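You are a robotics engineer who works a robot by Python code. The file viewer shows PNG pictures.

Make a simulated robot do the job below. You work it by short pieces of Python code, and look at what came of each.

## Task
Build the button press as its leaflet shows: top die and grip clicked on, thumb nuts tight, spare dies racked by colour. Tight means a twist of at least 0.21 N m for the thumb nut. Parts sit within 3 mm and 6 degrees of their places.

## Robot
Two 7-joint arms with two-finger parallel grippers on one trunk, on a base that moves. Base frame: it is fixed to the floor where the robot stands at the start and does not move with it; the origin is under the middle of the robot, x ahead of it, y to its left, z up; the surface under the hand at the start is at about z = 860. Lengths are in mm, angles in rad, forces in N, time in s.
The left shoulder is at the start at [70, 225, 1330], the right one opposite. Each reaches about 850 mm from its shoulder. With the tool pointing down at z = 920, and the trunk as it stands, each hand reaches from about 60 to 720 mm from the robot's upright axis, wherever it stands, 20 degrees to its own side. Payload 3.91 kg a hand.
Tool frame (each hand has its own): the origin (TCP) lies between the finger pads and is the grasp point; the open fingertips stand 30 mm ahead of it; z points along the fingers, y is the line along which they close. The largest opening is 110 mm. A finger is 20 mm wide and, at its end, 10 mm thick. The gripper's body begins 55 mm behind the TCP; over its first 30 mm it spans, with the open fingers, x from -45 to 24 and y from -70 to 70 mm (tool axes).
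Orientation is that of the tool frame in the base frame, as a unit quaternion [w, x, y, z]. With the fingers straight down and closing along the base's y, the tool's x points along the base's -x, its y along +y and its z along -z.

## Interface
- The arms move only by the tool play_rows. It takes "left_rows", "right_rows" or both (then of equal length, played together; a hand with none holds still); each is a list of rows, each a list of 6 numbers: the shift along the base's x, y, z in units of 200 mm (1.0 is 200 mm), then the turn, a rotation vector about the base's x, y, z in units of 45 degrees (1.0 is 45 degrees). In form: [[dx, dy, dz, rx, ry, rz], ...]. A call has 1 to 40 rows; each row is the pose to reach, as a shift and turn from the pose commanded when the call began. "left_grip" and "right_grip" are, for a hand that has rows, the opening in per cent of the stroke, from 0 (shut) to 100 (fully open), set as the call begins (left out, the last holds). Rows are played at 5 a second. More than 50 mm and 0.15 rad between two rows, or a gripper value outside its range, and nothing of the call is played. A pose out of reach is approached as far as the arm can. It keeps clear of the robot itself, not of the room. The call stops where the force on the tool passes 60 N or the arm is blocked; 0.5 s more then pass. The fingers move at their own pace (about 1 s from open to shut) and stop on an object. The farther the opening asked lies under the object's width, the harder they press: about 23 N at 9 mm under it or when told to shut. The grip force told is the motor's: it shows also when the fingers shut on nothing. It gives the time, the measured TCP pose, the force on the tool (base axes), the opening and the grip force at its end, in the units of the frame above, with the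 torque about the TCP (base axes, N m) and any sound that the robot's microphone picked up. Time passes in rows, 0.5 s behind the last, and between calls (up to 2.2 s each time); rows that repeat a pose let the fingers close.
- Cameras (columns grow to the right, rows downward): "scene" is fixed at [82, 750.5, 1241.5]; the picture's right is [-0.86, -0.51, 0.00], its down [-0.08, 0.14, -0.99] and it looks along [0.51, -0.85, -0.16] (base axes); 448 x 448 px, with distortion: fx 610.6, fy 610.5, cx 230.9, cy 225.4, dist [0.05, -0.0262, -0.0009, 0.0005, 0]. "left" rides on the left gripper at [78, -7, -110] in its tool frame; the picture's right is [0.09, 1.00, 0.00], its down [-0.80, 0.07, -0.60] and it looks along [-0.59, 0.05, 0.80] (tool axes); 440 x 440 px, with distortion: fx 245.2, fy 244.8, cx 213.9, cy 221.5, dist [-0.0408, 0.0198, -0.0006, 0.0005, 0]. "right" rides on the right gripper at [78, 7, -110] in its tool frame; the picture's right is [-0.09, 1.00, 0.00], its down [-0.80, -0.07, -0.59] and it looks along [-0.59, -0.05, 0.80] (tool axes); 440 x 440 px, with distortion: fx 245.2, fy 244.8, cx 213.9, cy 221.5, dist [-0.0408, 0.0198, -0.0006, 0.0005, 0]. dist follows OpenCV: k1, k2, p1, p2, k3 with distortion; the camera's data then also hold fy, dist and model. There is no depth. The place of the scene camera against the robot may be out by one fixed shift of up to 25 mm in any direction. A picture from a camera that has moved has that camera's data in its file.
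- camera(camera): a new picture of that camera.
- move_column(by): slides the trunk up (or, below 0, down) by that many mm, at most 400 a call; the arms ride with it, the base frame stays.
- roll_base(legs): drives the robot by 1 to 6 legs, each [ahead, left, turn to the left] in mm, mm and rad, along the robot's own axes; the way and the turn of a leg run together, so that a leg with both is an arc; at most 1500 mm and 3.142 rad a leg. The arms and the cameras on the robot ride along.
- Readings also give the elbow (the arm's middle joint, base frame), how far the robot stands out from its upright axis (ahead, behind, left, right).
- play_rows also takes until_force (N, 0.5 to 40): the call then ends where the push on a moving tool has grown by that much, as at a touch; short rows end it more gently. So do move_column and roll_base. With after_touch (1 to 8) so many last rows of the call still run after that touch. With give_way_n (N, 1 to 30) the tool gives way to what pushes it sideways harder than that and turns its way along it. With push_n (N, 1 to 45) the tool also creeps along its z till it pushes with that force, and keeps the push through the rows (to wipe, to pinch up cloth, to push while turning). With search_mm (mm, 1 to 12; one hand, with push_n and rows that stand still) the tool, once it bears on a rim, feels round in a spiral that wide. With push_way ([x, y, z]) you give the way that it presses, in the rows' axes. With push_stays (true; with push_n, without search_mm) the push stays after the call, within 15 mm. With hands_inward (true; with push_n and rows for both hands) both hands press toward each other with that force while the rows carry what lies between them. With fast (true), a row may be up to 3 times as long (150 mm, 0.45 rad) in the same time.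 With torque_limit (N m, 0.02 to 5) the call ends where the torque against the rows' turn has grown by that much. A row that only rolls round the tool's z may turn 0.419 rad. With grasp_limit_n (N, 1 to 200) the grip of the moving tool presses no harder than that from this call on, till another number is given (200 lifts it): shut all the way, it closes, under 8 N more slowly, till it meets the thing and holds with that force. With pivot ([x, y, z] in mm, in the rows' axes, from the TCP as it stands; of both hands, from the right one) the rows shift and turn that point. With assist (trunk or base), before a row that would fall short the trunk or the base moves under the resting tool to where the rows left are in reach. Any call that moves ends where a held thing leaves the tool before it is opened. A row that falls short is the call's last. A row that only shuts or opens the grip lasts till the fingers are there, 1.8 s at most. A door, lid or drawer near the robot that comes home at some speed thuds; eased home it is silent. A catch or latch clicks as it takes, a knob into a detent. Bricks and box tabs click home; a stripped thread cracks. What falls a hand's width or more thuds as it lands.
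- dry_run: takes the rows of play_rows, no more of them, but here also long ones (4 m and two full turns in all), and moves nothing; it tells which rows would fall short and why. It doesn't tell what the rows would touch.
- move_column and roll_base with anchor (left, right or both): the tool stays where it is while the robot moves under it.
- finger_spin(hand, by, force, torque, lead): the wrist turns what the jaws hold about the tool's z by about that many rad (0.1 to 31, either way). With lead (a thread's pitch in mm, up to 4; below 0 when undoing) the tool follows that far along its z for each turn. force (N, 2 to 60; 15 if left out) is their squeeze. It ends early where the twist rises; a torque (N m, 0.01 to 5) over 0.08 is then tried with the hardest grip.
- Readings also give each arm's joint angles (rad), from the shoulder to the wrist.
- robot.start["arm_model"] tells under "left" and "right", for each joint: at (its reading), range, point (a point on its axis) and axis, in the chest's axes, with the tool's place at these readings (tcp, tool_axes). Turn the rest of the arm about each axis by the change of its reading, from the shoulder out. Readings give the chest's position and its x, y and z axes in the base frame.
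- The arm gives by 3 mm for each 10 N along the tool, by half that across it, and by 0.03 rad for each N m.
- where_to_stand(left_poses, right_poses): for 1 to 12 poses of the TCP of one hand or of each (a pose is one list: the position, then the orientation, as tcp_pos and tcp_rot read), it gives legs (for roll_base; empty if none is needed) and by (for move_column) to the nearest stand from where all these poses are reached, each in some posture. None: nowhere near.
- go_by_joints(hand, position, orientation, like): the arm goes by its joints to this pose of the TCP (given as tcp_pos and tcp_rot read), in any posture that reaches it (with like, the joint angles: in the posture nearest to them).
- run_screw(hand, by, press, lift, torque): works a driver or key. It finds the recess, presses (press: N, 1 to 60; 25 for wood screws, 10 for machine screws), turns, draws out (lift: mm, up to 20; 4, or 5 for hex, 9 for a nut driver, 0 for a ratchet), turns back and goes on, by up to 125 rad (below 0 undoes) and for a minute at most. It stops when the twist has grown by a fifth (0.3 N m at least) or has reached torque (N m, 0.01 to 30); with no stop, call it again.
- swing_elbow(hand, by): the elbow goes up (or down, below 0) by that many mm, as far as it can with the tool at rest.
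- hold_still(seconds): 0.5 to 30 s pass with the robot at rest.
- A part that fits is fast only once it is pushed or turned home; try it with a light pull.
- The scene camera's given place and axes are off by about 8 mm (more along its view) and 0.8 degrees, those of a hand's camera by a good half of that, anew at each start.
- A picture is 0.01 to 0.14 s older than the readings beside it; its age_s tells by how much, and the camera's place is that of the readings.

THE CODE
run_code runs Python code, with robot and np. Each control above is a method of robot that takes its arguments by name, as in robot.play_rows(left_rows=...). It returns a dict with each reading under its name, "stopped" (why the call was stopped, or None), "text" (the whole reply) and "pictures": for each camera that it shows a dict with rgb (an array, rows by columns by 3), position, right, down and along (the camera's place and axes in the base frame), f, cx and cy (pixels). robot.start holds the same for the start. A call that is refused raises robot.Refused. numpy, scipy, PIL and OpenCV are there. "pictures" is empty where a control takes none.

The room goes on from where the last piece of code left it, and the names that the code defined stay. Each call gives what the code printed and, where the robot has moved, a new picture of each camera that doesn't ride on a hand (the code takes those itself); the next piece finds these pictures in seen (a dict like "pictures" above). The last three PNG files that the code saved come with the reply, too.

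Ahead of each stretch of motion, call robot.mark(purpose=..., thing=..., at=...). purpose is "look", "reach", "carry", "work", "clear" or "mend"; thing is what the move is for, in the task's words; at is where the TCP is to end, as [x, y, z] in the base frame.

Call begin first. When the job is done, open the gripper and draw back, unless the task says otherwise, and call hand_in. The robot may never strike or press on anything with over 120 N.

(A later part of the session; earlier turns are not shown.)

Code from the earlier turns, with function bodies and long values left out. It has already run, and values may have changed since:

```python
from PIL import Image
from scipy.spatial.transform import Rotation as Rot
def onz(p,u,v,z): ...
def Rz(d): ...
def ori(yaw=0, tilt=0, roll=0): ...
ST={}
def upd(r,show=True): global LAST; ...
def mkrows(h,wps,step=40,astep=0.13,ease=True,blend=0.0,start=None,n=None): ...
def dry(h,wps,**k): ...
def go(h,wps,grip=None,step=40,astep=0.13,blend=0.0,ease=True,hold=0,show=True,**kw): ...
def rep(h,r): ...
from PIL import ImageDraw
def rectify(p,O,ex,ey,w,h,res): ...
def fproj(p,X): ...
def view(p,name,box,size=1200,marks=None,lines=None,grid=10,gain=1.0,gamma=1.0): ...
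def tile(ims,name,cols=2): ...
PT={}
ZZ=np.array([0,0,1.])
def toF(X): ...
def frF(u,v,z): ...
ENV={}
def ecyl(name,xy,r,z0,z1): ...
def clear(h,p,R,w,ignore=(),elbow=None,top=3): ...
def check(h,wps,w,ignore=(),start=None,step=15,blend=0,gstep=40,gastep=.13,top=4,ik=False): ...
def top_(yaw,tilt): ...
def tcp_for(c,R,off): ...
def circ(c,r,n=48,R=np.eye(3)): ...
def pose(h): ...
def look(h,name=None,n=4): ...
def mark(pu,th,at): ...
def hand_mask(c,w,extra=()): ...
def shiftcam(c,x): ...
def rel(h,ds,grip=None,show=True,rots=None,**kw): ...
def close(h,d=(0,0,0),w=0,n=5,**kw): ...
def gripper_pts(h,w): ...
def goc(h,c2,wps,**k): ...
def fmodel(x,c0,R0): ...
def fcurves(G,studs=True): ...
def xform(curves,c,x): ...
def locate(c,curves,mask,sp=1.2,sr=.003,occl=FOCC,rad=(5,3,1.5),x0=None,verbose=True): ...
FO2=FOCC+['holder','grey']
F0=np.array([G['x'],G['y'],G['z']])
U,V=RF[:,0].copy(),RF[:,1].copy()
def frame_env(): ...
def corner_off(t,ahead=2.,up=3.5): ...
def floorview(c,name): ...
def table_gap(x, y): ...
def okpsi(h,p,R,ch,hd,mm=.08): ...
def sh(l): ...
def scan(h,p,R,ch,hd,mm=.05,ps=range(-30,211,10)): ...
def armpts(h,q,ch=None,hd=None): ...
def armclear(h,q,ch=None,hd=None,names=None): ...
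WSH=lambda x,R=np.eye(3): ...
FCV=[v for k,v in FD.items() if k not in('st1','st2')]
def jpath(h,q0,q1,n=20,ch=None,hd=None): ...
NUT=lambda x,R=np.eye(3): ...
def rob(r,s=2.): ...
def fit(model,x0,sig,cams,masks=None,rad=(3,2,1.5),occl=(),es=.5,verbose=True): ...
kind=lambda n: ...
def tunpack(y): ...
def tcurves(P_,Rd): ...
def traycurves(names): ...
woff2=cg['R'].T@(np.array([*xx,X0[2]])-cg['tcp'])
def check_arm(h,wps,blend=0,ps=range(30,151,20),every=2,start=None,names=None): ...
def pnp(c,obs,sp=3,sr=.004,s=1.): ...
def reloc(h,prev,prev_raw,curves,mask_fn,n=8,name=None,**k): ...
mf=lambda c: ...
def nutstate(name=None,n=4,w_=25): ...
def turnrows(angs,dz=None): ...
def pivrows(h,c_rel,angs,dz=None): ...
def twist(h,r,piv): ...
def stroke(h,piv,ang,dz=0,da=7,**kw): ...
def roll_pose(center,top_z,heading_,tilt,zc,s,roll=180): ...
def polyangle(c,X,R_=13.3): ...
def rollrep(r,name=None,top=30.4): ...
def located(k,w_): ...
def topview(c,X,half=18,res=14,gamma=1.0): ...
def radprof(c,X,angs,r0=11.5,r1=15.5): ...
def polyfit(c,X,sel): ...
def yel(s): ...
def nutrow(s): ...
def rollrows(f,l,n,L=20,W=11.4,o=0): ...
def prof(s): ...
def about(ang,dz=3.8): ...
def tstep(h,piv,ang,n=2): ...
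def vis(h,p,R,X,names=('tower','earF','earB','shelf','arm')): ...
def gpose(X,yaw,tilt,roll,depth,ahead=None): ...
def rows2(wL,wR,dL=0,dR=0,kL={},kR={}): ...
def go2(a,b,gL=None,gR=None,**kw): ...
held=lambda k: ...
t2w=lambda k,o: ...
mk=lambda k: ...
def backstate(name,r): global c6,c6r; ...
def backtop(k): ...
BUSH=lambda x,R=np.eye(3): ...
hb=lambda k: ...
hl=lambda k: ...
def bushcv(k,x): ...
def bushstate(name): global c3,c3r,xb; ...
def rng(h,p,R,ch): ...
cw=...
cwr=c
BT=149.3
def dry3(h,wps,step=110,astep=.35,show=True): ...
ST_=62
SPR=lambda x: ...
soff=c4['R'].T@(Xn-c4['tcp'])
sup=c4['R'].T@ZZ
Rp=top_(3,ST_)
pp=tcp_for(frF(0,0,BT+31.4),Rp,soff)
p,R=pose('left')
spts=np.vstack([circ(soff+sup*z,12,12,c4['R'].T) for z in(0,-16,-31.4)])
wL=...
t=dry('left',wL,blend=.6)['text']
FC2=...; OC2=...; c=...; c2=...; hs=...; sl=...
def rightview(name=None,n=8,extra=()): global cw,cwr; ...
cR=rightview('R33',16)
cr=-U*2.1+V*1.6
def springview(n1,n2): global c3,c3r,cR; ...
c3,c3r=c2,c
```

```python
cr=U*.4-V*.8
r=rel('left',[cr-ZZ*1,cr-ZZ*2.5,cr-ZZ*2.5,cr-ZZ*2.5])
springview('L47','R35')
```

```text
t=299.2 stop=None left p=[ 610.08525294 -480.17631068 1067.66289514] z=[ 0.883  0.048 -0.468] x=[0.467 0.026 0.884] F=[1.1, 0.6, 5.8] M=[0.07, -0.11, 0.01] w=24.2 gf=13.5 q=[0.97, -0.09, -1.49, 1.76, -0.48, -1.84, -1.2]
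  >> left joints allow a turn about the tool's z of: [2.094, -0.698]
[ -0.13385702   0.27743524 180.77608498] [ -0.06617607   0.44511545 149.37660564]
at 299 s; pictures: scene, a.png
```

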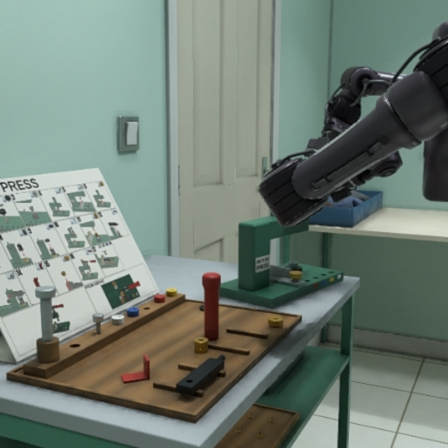

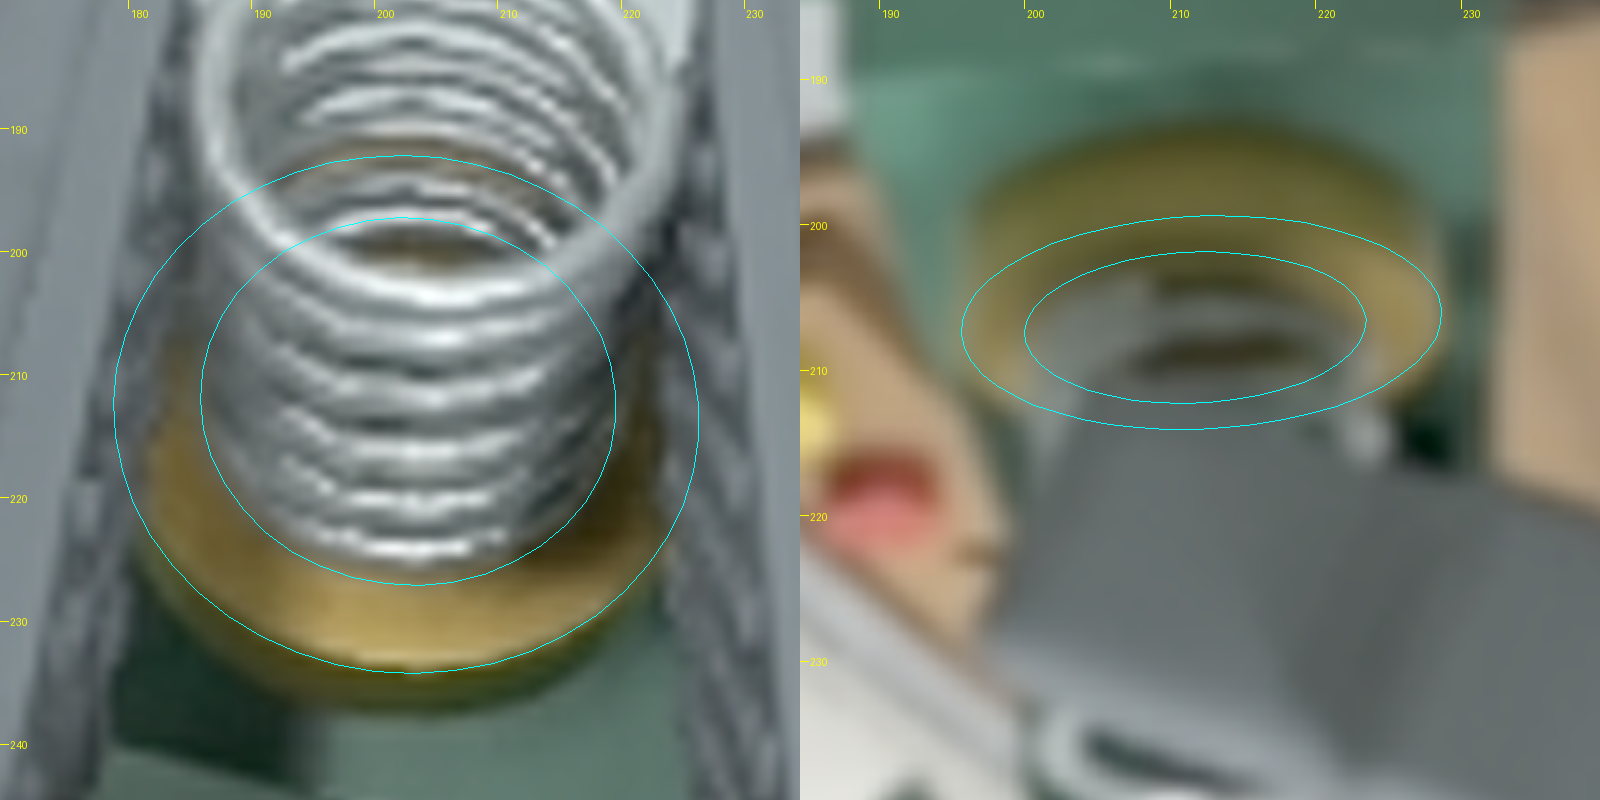

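```python
ecyl('springP',frF(0,0,0),12,F0[2]+149,F0[2]+181)
p,R=pose('left')
pgr,Rgr=gpose(PT['ram'],24,ST_,180,12,0);phr=pgr+ZZ*30-Rz(24)[:,0]*8
wL=[(p+ZZ*2-R[:,2]*20,R),(p+ZZ*2-R[:,2]*55,R),([556,-350,1095],top_(-10,ST_)),([650,-170,1080],top_(-8,ST_)),([690,80,1045],top_(18,ST_)),(phr,Rgr)]
check('left',wL,34,blend=.6,ignore=['bushP']);dry('left',wL,blend=.6)
for L_ in(115,125):
  for y in(-4,3):
    pp,Rp=gpose(frF(0,0,196),y,ST_,180,12,0)
    print(L_,y,end=' ');dry3('left',wL+[(pgr,Rgr),(pgr+ZZ*60,Rgr),([680,0,1130],top_(5,ST_)),([650,-170,1170],top_(-8,ST_)),([558,-350,1190],top_(-10,ST_)),([560,-470,1195],Rp),(pp+ZZ*L_,Rp),(pp+ZZ*50,Rp),(pp,Rp)])
```

```text
clear [(4.8, 'finger', 'springP', [600.0, -481.0, 1074.0]), (7.0, 'finger', 'tower', [600.0, -481.0, 1074.0]), (9.4, 'finger', 'earF', [600.0, -481.0, 1074.0]), (19.3, 'finger', 'ram', [703.0, 150.0, 1030.0])]
20 every row is in reach
115 -4 16 left hand would fall short: row 13, 14, 15, 16 (row 13: the arm would meet the robot's body; short by 34.0 mm and 0.0 rad; another posture of the arm reaches the last pose; with assist the robot looks for a place from which the rows are in reach)
115 3 16 left hand would fall short: row 13, 14, 15, 16 (row 13: the arm would meet the robot's body; short by 34.0 mm and 0.0 rad; another posture of the arm reaches the last pose; with assist the robot looks for a place from which the rows are in reach)
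125 -4 16 left hand would fall short: row 13, 14, 15, 16 (row 13: the arm would meet the robot's body; short by 45.0 mm and 0.0 rad; another posture of the arm reaches the last pose; with assist the robot looks for a place from which the rows are in reach)
125 3 16 left hand would fall short: row 13, 14, 15, 16 (row 13: the arm would meet the robot's body; short by 45.0 mm and 0.0 rad; another posture of the arm reaches the last pose; with assist the robot looks for a place from which the rows are in reach)
at 299 s; pictures: scene
```

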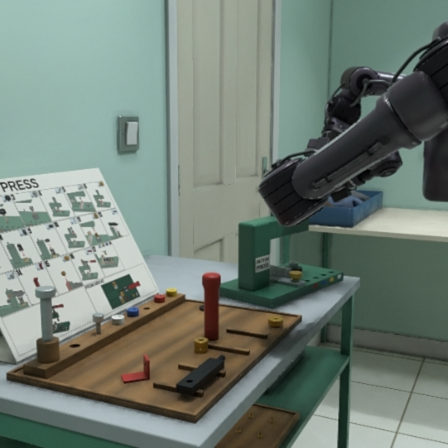

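```python
for tl in(62,70,55):
  pgr_,Rgr_=gpose(PT['ram'],24,tl,180,12,0)
  for L_ in(125,):
   for y in(-6,3):
    pp,Rp=gpose(frF(0,0,196),y,tl,180,12,0)
    print(tl,L_,y,end=' ');dry3('left',wL+[(pgr_,Rgr_),(pgr_+ZZ*60,Rgr_),([700,0,1130],top_(5,tl)),([695,-170,1180],top_(-8,tl)),([690,-350,1195],top_(-12,tl)),([680,-490,1195],top_(-10,tl)),(pp+ZZ*L_,Rp),(pp+ZZ*50,Rp),(pp,Rp)])
```

```text
62 125 -6 16 left hand would fall short: row 15, 16 (row 15: the arm would meet the robot's body; short by 37.0 mm and 0.035 rad; another posture of the arm reaches the last pose; with assist the robot looks for a place from which the rows are in reach)
62 125 3 16 left hand would fall short: row 15, 16 (row 15: the arm would meet the robot's body; short by 49.0 mm and 0.157 rad; another posture of the arm reaches the last pose; with assist the robot looks for a place from which the rows are in reach)
70 125 -6 16 every row is in reach
70 125 3 16 every row is in reach
55 125 -6 16 left hand would fall short: row 15, 16 (row 15: the arm would meet the robot's body; short by 10.0 mm and 0.017 rad; another posture of the arm reaches the last pose; with assist the robot looks for a place from which the rows are in reach)
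55 125 3 16 left hand would fall short: row 15, 16 (row 15: the arm would meet the robot's body; short by 47.0 mm and 0.157 rad; another posture of the arm reaches the last pose; with assist the robot looks for a place from which the rows are in reach)
at 299 s; pictures: scene
```

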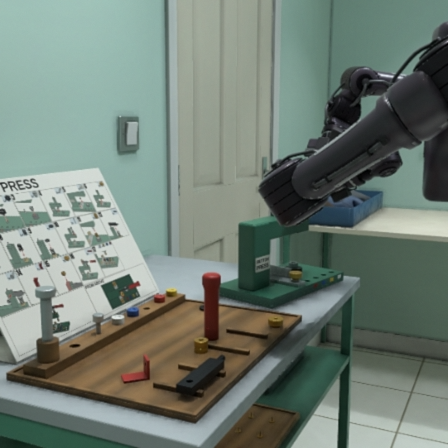

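```python
RT_=70
pgr,Rgr=gpose(PT['ram'],24,RT_,180,14,-1);phr=pgr+ZZ*30-Rz(24)[:,0]*10
wL=[(p+ZZ*2-R[:,2]*20,R),(p+ZZ*2-R[:,2]*55,R),([556,-350,1095],top_(-10,ST_)),([650,-170,1080],top_(-8,ST_)),([685,80,1050],top_(18,RT_)),(phr+ZZ*10,Rgr),(phr,Rgr)]
check('left',wL,34,blend=.6,ignore=['bushP']);t=dry('left',wL,blend=.6)['text']
if t.startswith('every'):
    mark('clear','spring',phr)
    rows=[[0,0,2/200,0,0,0]]*4+mkrows('left',wL,blend=.6);r=robot.play_rows(left_rows=rows,left_grip=34/1.1,grasp_limit_n=200);upd(r,False);rep('left',r)
    cR=rightview('R36',12)
    c=look('left','L48',4)
    tile([view(c,None,(60,60,360,280),1000,lines=[fproj(c,k) for k in traycurves(['ram','pin','white'])],gamma=.8,grid=20),view(cR,None,(180,185,250,255),800,lines=[fproj(cR,k) for k in FC2[-1:]+SPR(frF(0,0,BT+31.4))],gamma=.6)],'a.png')
```

```text
clear [(4.8, 'finger', 'springP', [600.0, -481.0, 1074.0]), (7.0, 'finger', 'tower', [600.0, -481.0, 1074.0]), (9.5, 'finger', 'earF', [600.0, -481.0, 1074.0]), (17.5, 'finger', 'ram', [699.0, 149.0, 1024.0])]
20 every row is in reach
t=305.0 stop=None left p=[ 698.04821219  149.63761843 1022.90797147] z=[ 0.86   0.376 -0.346] x=[0.313 0.147 0.938] F=[-0.7, 0.6, 0.6] M=[-0.02, 0.0, 0.01] w=34.3 gf=0.0 q=[1.11, 1.49, -1.74, 1.94, 0.32, -0.73, -1.58]
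  >> left joints allow a turn about the tool's z of: [1.396, -4.538]
at 305 s; pictures: scene, a.png
```

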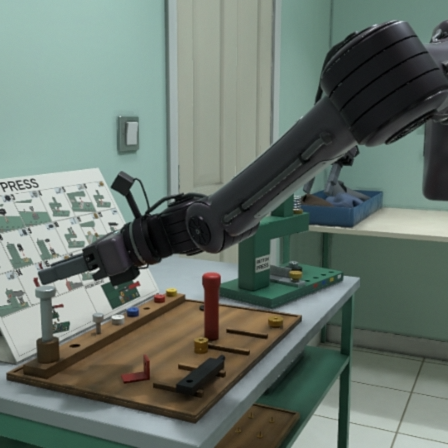

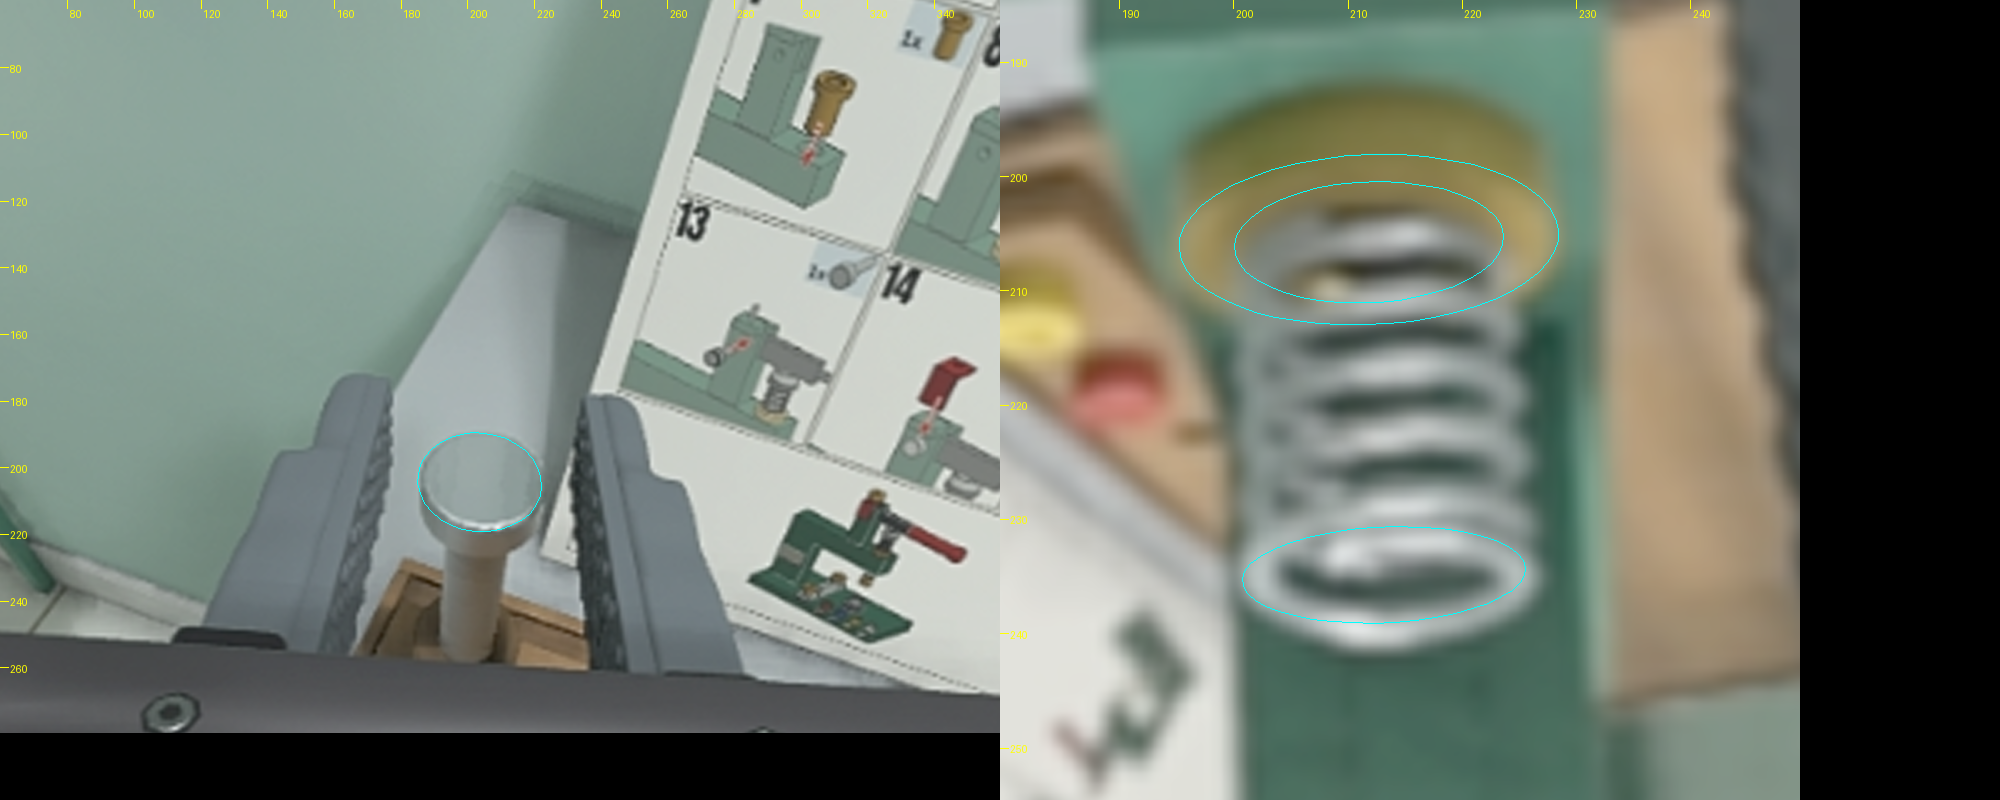

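```python
print(woff2,corner_off(21,3,3))
ST_top=182.3
pg,Rg=gpose(PT['ring'],38,15,0,3.0,ahead=3.5);ph=pg+ZZ*34
wR=[([680,-545,1110],ori(81,24)),([720,-400,1112],ori(78,18)),([705,-235,1070],ori(50,15)),(ph+ZZ*50,Rg),(ph,Rg)]
check('right',wR+[(pg,Rg)],46,blend=.7,ignore=['ring','tray','table']);dry('right',wR+[(pg,Rg)],blend=.7);check_arm('right',wR+[(pg,Rg)],.7,ps=range(60,151,15),every=3)
```

```text
[ 4.86378503 -0.47852602 28.50084997] [-6.12415487  0.         28.27436257]
clear [(13.3, 'finger', 'earB', [700.0, -473.0, 1111.0]), (19.0, 'finger', 'tower', [700.0, -473.0, 1111.0]), (26.4, 'finger', 'springP', [693.0, -498.0, 1111.0]), (30.4, 'finger', 'rail', [684.0, -200.0, 899.0])]
16 every row is in reach
[ 645. -561. 1098.] [(90, 212), (105, 212)]
[ 700. -473. 1111.] [(105, 162), (120, 161)]
[ 716. -361. 1102.] [(105, 121), (120, 122), (135, 123), (150, 125)]
[ 706. -250. 1072.] [(105, 136), (120, 136), (135, 137), (150, 138)]
[ 685. -202.  977.] [(90, 49), (105, 76), (120, 102), (135, 108), (150, 109)]
at 305 s; pictures: scene
```

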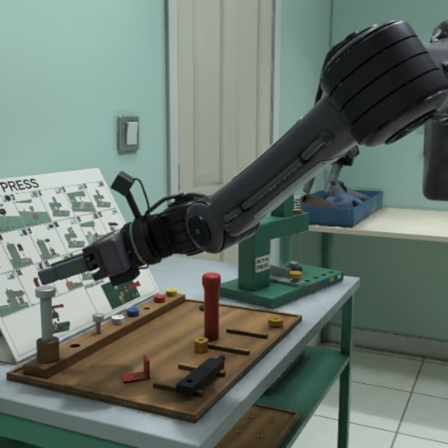

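```python
wR=[([695,-550,1110],ori(81,24)),([735,-400,1112],ori(78,18)),([708,-235,1070],ori(50,15)),(ph+ZZ*50,Rg),(ph,Rg)]
mark('reach','black ring',pg);r=go('right',wR,blend=.7)
c=look('right','R37',8);cv_=traycurves(['ring','red','blue','yellow','white'])
c2=locate(c,cv_,hand_mask(c,46),sp=2.5,sr=.006,occl=[],rad=(7,4,2));print(c2['tcp']-c['tcp'],c2['tcp']-pg)
view(c2,'a.png',(60,60,360,270),1400,lines=[fproj(c2,k) for k in cv_],gamma=.7,grid=20)
```

```text
t=308.7 stop=None right p=[ 682.30816928 -198.56042623  932.90786581] z=[ 0.201  0.157 -0.967] x=[-0.762 -0.595 -0.255] F=[0.8, -0.8, 0.3] M=[-0.02, 0.0, -0.01] w=45.8 gf=0.0 q=[1.55, -0.01, -1.86, 1.28, -1.09, -0.12, 2.3]
  >> right joints allow a turn about the tool's z of: [1.047, -2.967]
fit n 114 med 0.42 x [ 1.134 -0.512 -0.282 -0.001  0.003 -0.005] sd [0.433 0.416 0.824 0.006 0.005 0.003]
[ 1.13410429 -0.51186259 -0.2819724 ] [-0.49450188  1.48205947 33.6625501 ]
at 309 s; pictures: scene, a.png
```

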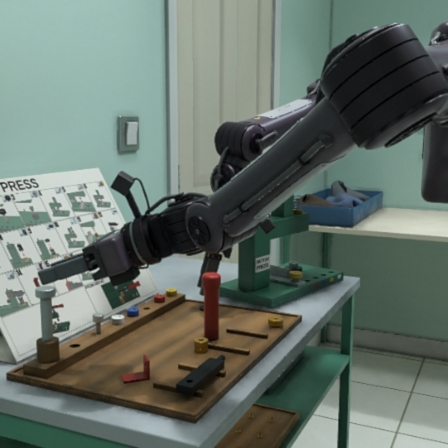

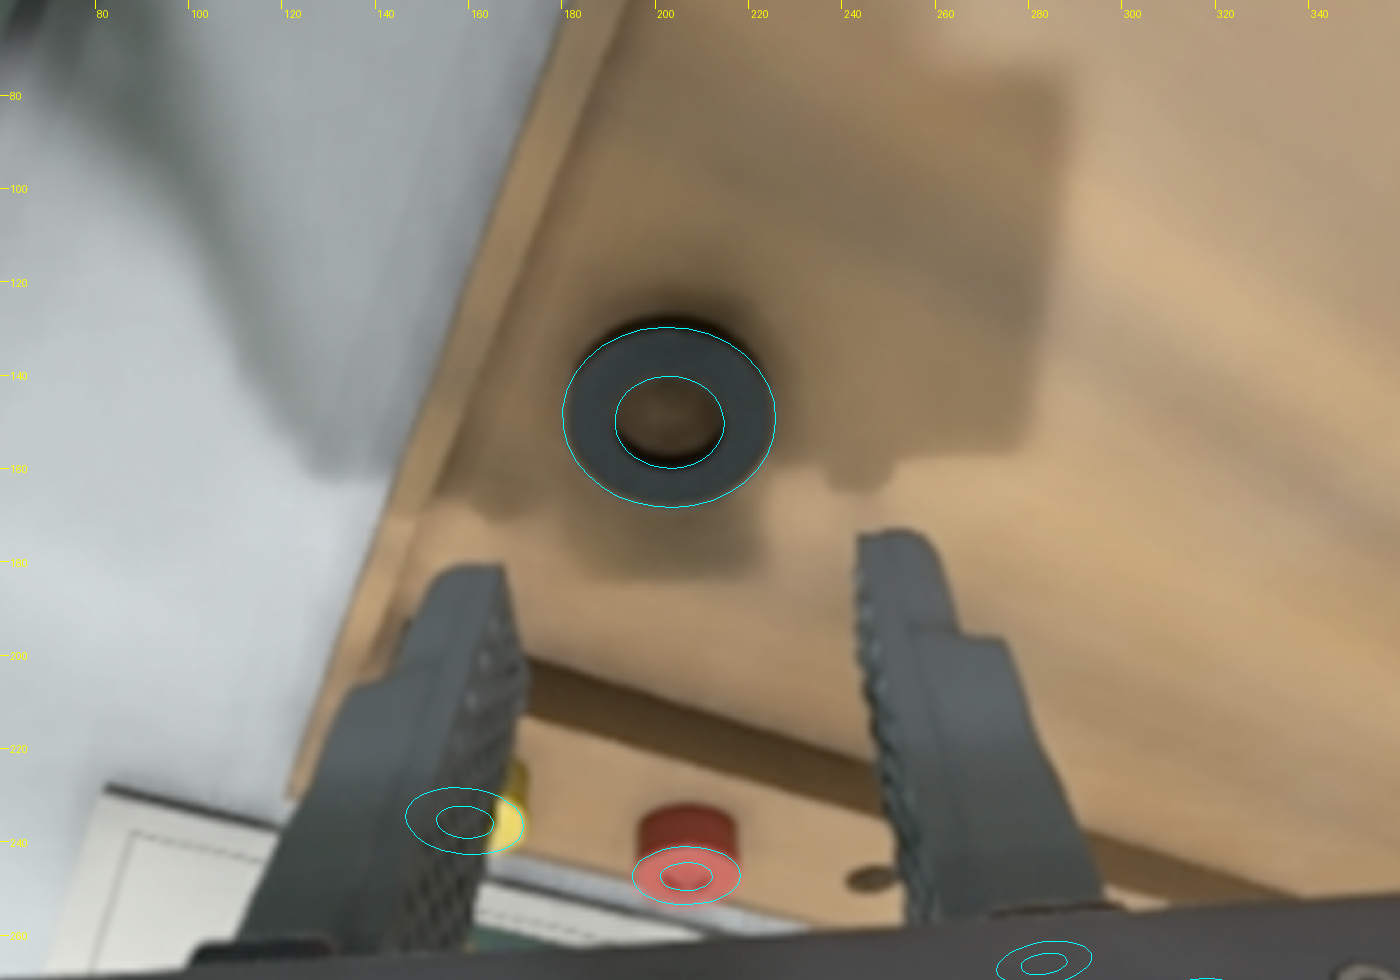

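```python
im=Image.fromarray(rectify(c2,np.array([730,-170,868.5]),np.array([0,-1.,0]),np.array([-1.,0,0]),80,90,11));d=ImageDraw.Draw(im)
T=lambda X:((-170-X[1])*11,(730-X[0])*11)
for hd_,w_,col in((38,39,(0,255,255)),(48,39,(255,0,255))):
    p_,R_=gpose(PT['ring'],hd_,15,0,3.0,ahead=3.5);print(hd_,clear('right',p_,R_,w_,ignore=['ring','tray','table']))
    for sg in(1,-1):
        Q=[p_+R_@np.array([x,sg*y,30]) for x,y in((10,w_/2),(10,w_/2+10),(-10,w_/2+10),(-10,w_/2),(10,w_/2))];d.line([T(q) for q in Q],fill=col)
for y in range(-250,-170,10): d.text((T([0,y])[0],2),str(y),fill=(255,255,0));d.line([T([730,y]),T([728,y])],fill=(255,255,0))
im.save('a.png')
```

```text
38 [(32.3, 'finger', 'rail'), (32.6, 'body', 'arm'), (32.6, 'body', 'column')]
48 [(24.4, 'cam', 'arm'), (24.4, 'cam', 'column'), (29.9, 'finger', 'rail')]
at 309 s; pictures: a.png
```

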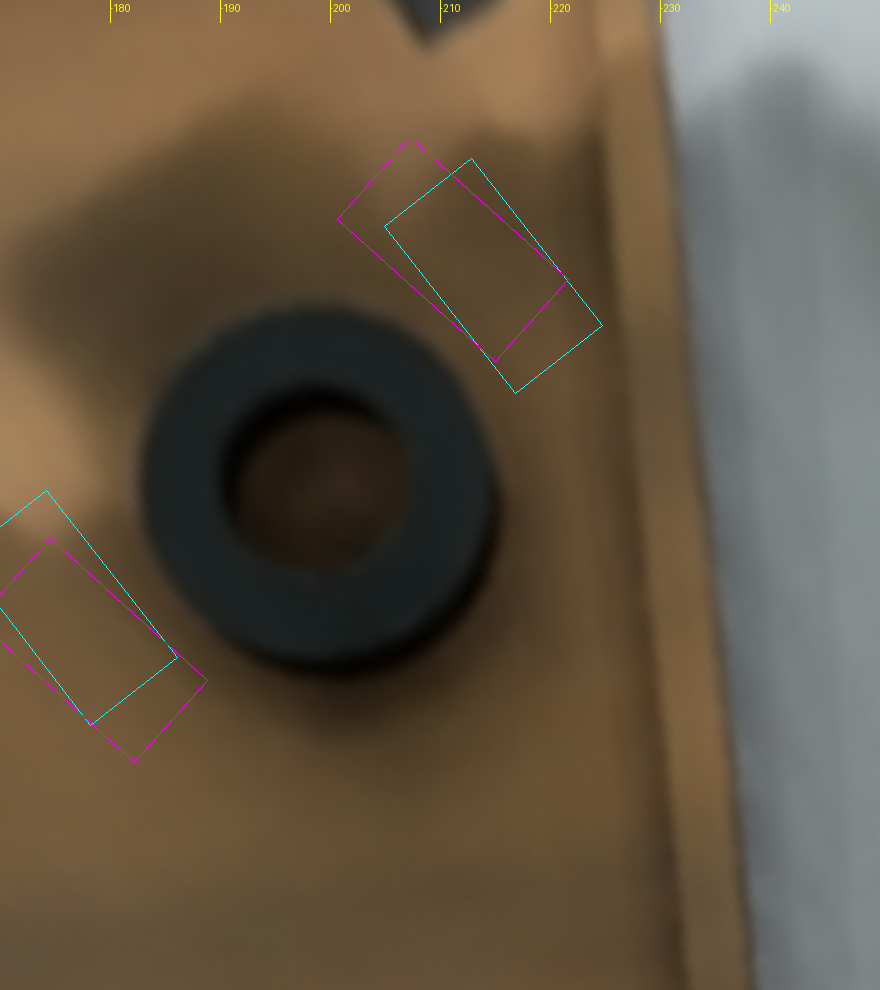

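```python
pg,Rg=gpose(PT['ring'],50,15,0,3.0,ahead=3.5)
mark('reach','black ring',pg)
r=goc('right',c2,[(pg+ZZ*16,Rg),(pg+ZZ*6,Rg)],step=12,grip=40)
c3,c3r=reloc('right',c2,c,cv_,lambda k:hand_mask(k,40),8,'R38',sp=1.5,sr=.004,occl=[],rad=(5,3,2));e=pg-c3['tcp'];print(e)
view(c3,'a.png',(130,110,300,270),1000,lines=[fproj(c3,k) for k in cv_],gamma=.7)
```

```text
t=309.9 stop=None right p=[ 684.56237153 -200.0887625   905.35817371] z=[ 0.172  0.2   -0.965] x=[-0.615 -0.743 -0.264] F=[0.7, 0.3, -1.0] M=[0.01, 0.0, 0.0] w=39.8 gf=0.1 q=[1.52, 0.0, -1.92, 1.26, -0.99, -0.08, 2.05]
  >> right joints allow a turn about the tool's z of: [1.92, -5.585]
fit n 63 med 0.6 x [ 0.937 -0.705  0.774 -0.    -0.    -0.   ] sd [0.573 0.564 0.846 0.004 0.004 0.004]
[-2.38143212  0.0191373  -6.43718874]
at 310 s; pictures: scene, a.png
```

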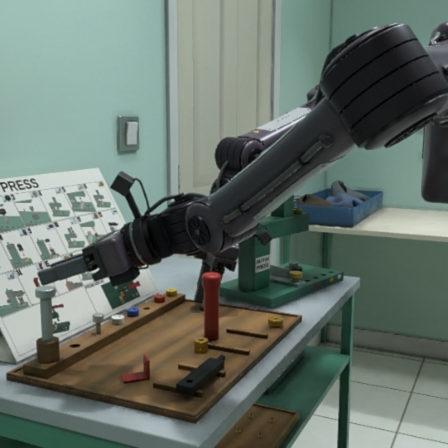

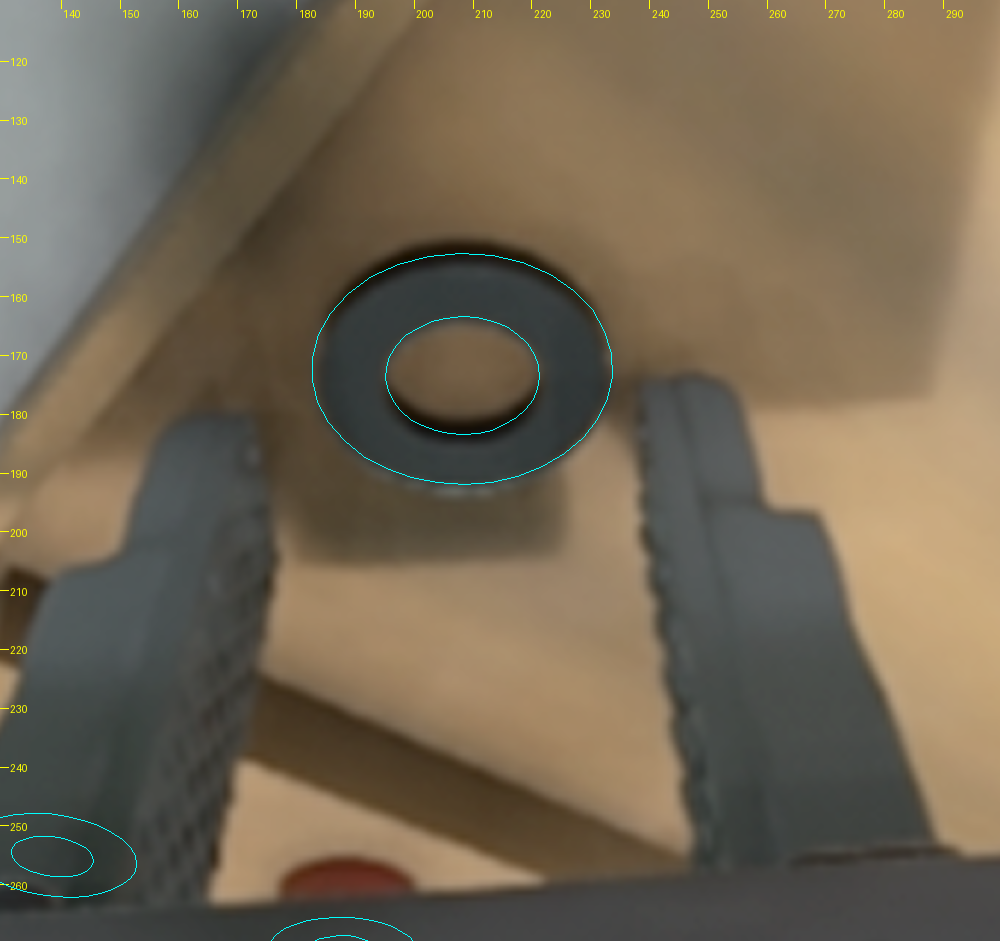

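```python
r=rel('right',[[-2.3,0,-2],[-2.3,0,-4.5],[-2.3,0,-6],[-2.3,0,-7.5],[-2.3,0,-9],[-2.3,0,-10.5]],until_force=3.5)
c3,c3r=reloc('right',c3,c3r,cv_,lambda k:hand_mask(k,40),8,'R39',sp=1.5,sr=.004,occl=[],rad=(5,3,2));e=pg-c3['tcp'];print(e,Rg.T@e)
view(c3,'a.png',(150,130,270,220),900,lines=[fproj(c3,k) for k in cv_],gamma=.7)
```

```text
t=311.4 stop=stopped in row 5 (right hand): the force on the tool changed by as much as was asked; the commanded pose now lies on the row's line, as far along as the tool got right p=[ 681.88274668 -200.29127528  899.76573617] z=[ 0.17   0.201 -0.965] x=[-0.616 -0.743 -0.263] F=[-0.1, 0.8, -0.5] M=[0.0, -0.02, 0.0] w=39.8 gf=0.0 q=[1.5, 0.0, -1.92, 1.26, -0.98, -0.09, 2.05]
  >> right joints allow a turn about the tool's z of: [1.92, -5.585]
  >> stopped in row 5 (right hand): the force on the tool changed by as much as was asked; the commanded pose now lies on the row's line, as far along as the tool got
fit n 62 med 0.69 x [-0.329 -0.166  0.039 -0.     0.     0.   ] sd [0.6   0.591 0.834 0.004 0.004 0.004]
[ 0.72089867  0.95473274 -0.95262878] [-0.90748377  0.06144995  1.22939343]
at 311 s; pictures: scene, a.png
```

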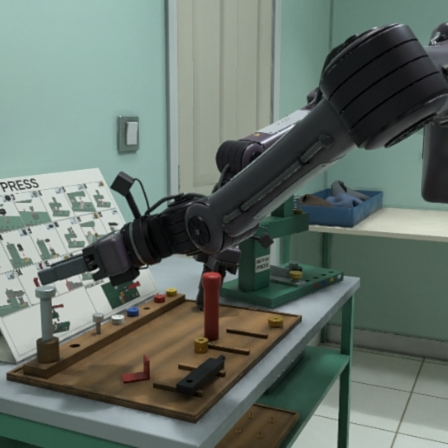

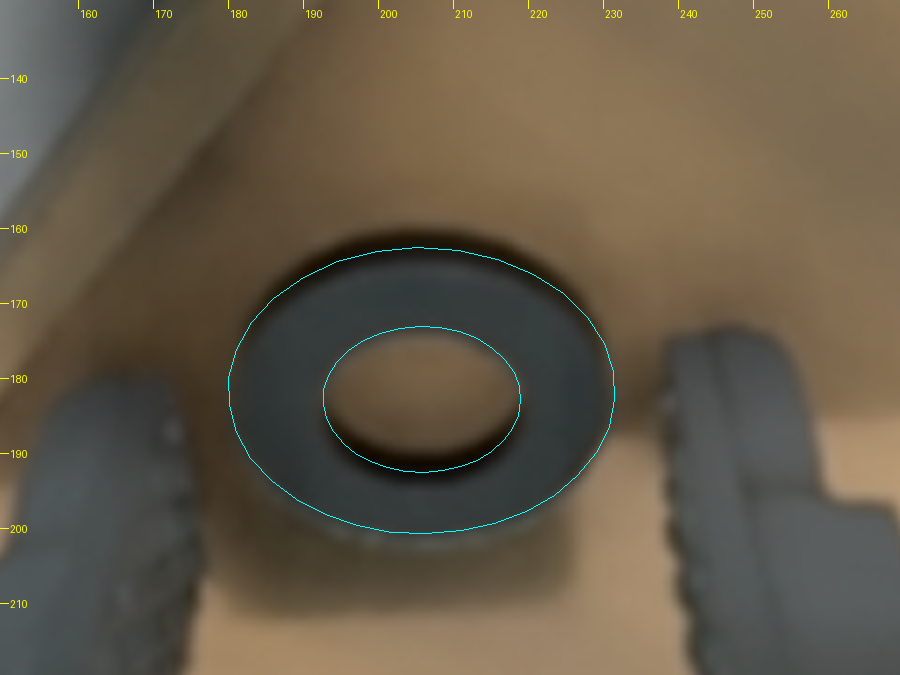

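```python
f50=Rz(50)[:,0]
r=close('right',f50*2.0+ZZ*.2,n=5)
c4=look('right','g_ring',12);c4=shiftcam(c4,np.r_[c3['tcp']-c3r['tcp'],0,0,0])
view(c4,'a.png',(165,145,245,215),1200,gamma=.6)
```

```text
t=312.5 stop=None right p=[ 684.5168805  -199.62503717  899.48112783] z=[ 0.171  0.2   -0.965] x=[-0.618 -0.741 -0.263] F=[0.3, 0.4, 0.4] M=[0.03, 0.05, 0.0] w=28.6 gf=22.9 q=[1.5, -0.0, -1.92, 1.25, -0.98, -0.09, 2.05]
  >> right joints allow a turn about the tool's z of: [1.92, -5.585]
at 313 s; pictures: scene, a.png
```

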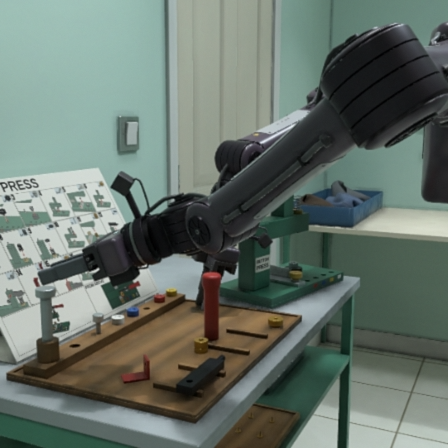

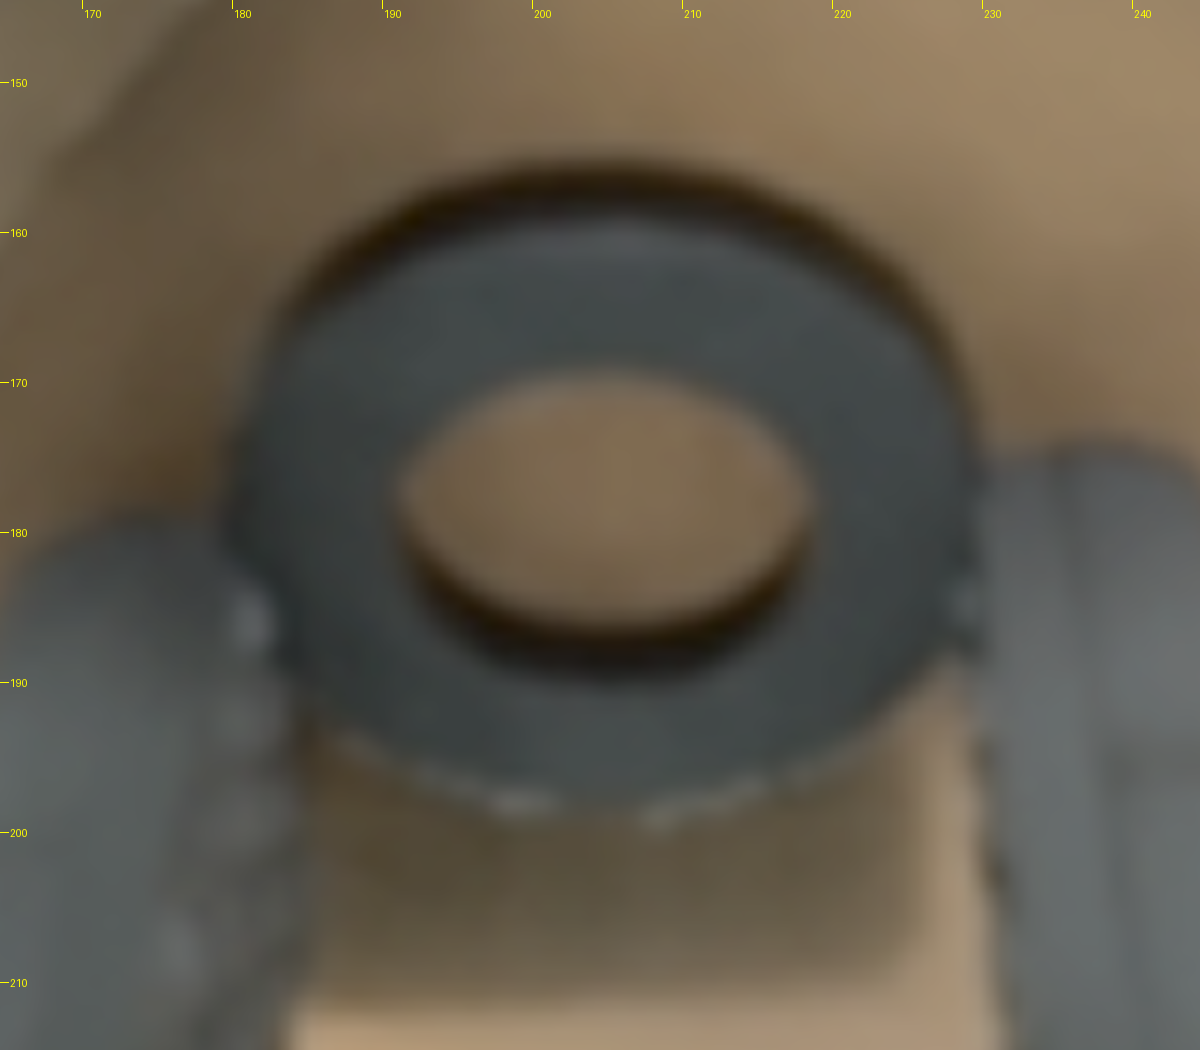

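```python
Xn=onz(c4,205.0,179.5,870.6);roff=c4['R'].T@(Xn-c4['tcp']);rup=c4['R'].T@ZZ;print(roff,Xn-PT['ring'])
ENV.pop('ring',None)
mark('carry','black ring',frF(0,0,215))
r=rel('right',[ZZ*8,ZZ*25,ZZ*45])
c5=look('right','R40',12)
RING=lambda x:[circ(x,16.1,48),circ(x,8.5,32)]
view(c5,'a.png',(165,145,245,215),1000,gamma=.6,lines=[fproj(c5,k) for k in RING(t2w(c5,roff))])
```

```text
[ 8.26785084 -0.03959907 27.94891916] [ 0.89869552 -1.96751644  0.        ]
t=313.6 stop=None right p=[ 682.68327133 -200.34123638  945.49937573] z=[ 0.17   0.198 -0.965] x=[-0.617 -0.742 -0.262] F=[-0.4, 0.2, -0.3] M=[-0.04, -0.01, -0.03] w=28.6 gf=23.1 q=[1.57, 0.03, -1.85, 1.32, -1.07, -0.07, 2.08]
  >> right joints allow a turn about the tool's z of: [1.222, -5.585]
at 314 s; pictures: scene, a.png
```

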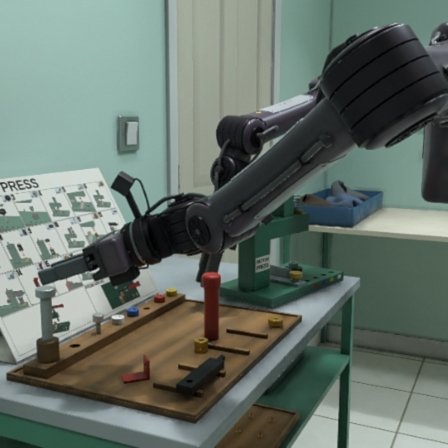

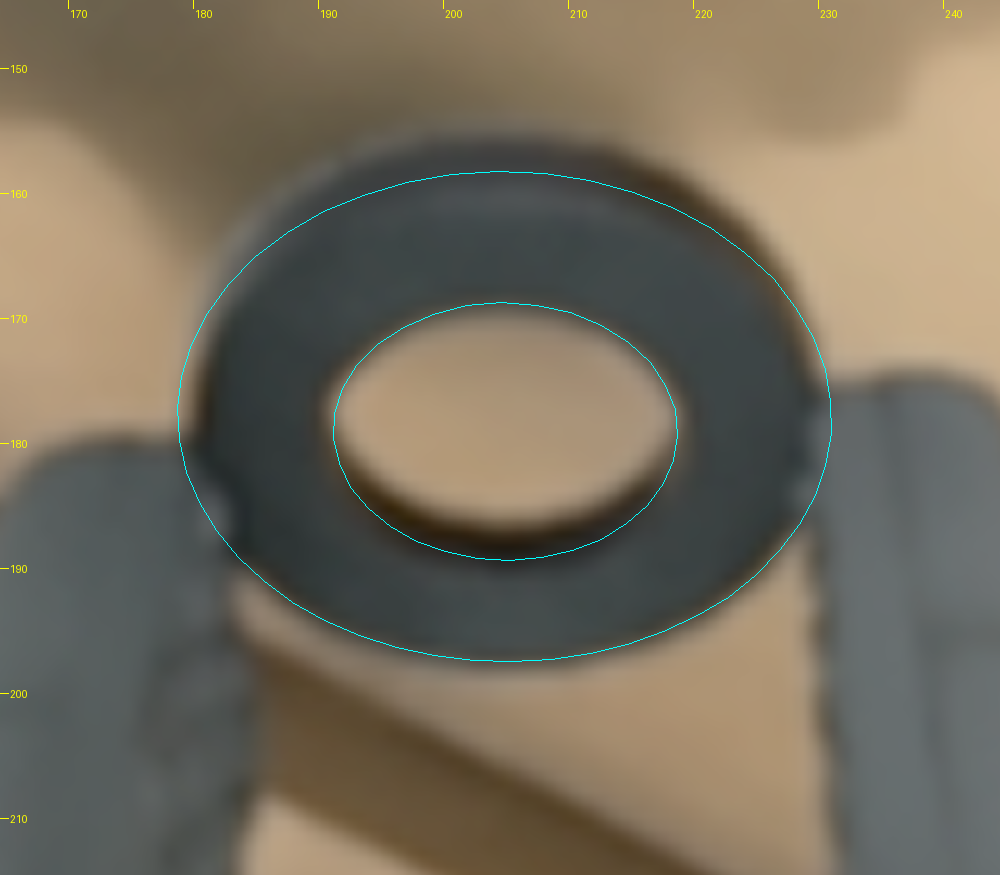

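```python
roff=roff+c4['R'].T@(f50*.6)
Rb=ori(80.9,15.2);print(Rb@rup)
pb=tcp_for(frF(0,0,ST_top+4),Rb,roff);bias=np.array([1.8,-2.5,0]);phb=pb+ZZ*10-bias
p,R=pose('right')
wR=[([700,-225,1060],ori(55,15)),([732,-400,1118],ori(78,16)),([698,-515,1120],Rb),(phb+[0,-3,12],Rb),(phb,Rb)]
check('right',wR,29,blend=.6,ignore=['tray','table']);t=dry('right',wR,blend=.6)['text']
if t.startswith('every'):
    mark('carry','black ring',pb);r=go('right',wR,blend=.6,step=36)
    c=look('right','R41',12);hr=lambda k:hand_mask(k,29,[np.vstack([circ(t2w(k,roff)-ZZ*z,17,16) for z in(0,4)]),np.vstack([circ(frF(0,0,z),12.5,16) for z in(149,183)])])
    c2=locate(shiftcam(c,np.r_[bias,0,0,0]),FC2,hr(c),sp=2,sr=.005,occl=OC2,rad=(6,3,1.5));print(c2['tcp']-c['tcp'],toF(t2w(c2,roff)).ravel(),c2['R']@rup)
    view(c2,'a.png',(150,100,260,215),1150,lines=[fproj(c2,k) for k in FC2[-1:]+RING(t2w(c2,roff))+[circ(frF(0,0,ST_top),12,40)]],gamma=.7)
```

```text
[0.00355469 0.00025498 0.99999365]
clear [(12.9, 'finger', 'springP', [628.0, -477.0, 1107.0]), (14.2, 'finger', 'earB', [628.0, -477.0, 1107.0]), (14.3, 'finger', 'earF', [628.0, -477.0, 1107.0]), (20.1, 'finger', 'tower', [630.0, -480.0, 1116.0])]
15 every row is in reach
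t=317.2 stop=None right p=[ 630.65179938 -476.35572965 1107.19627745] z=[ 0.035  0.266 -0.963] x=[-0.15  -0.952 -0.268] F=[0.1, 0.2, 0.0] M=[0.04, -0.01, 0.01] w=28.6 gf=22.6 q=[2.12, 0.98, -1.95, 2.06, -1.22, 0.37, 1.37]
  >> right joints allow a turn about the tool's z of: [1.571, -4.538]
fit n 160 med 0.17 x [-0.344 -0.564 -1.123  0.001 -0.001  0.002] sd [0.231 0.542 0.535 0.002 0.001 0.002]
[ 1.45609175 -3.06422692 -1.12340569] [ -0.48770134   1.57125926 195.66945681] [ 0.00885163 -0.00762166  0.99993178]
at 317 s; pictures: scene, a.png
```

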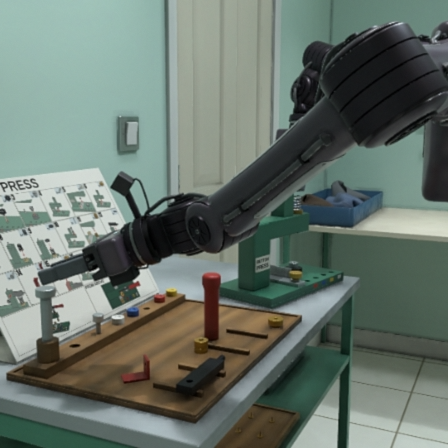

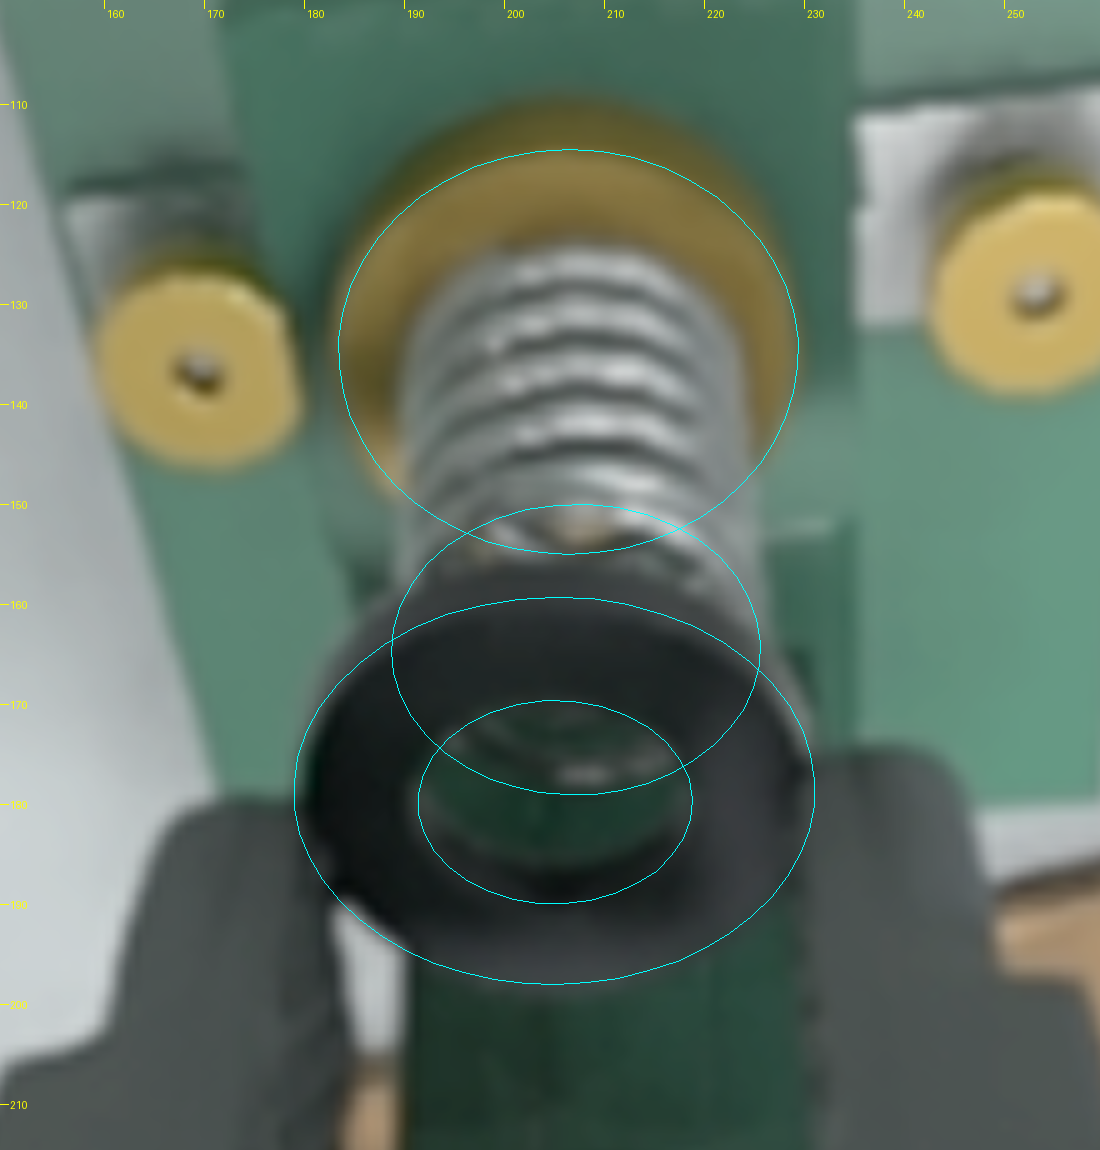

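```python
cr=U*.4-V*1.7
r=rel('right',[cr-ZZ*2,cr-ZZ*4.5,cr-ZZ*6.5])
def ringview(n):
    global c3,c3r
    c3,c3r=reloc('right',c3,c3r,FC2,hr,12,n,sp=1.2,sr=.003,occl=OC2,rad=(4,2,1.5),verbose=False);print(toF(t2w(c3,roff)).ravel())
    view(c3,'a.png',(160,110,250,210),1000,lines=[fproj(c3,k) for k in FC2[-1:]+RING(t2w(c3,roff))+[circ(frF(0,0,ST_top),12,40)]],gamma=.7)
c3,c3r=c2,c;ringview('R42')
```

```text
t=318.2 stop=None right p=[ 628.85828671 -476.44959116 1101.24712672] z=[ 0.036  0.267 -0.963] x=[-0.151 -0.951 -0.269] F=[0.0, 0.6, -0.2] M=[-0.02, -0.04, -0.01] w=28.6 gf=22.5 q=[2.1, 0.99, -1.96, 2.07, -1.22, 0.35, 1.37]
  >> right joints allow a turn about the tool's z of: [1.571, -4.538]
[ -0.07202511  -0.09868101 188.96209959]
at 318 s; pictures: scene, a.png
```

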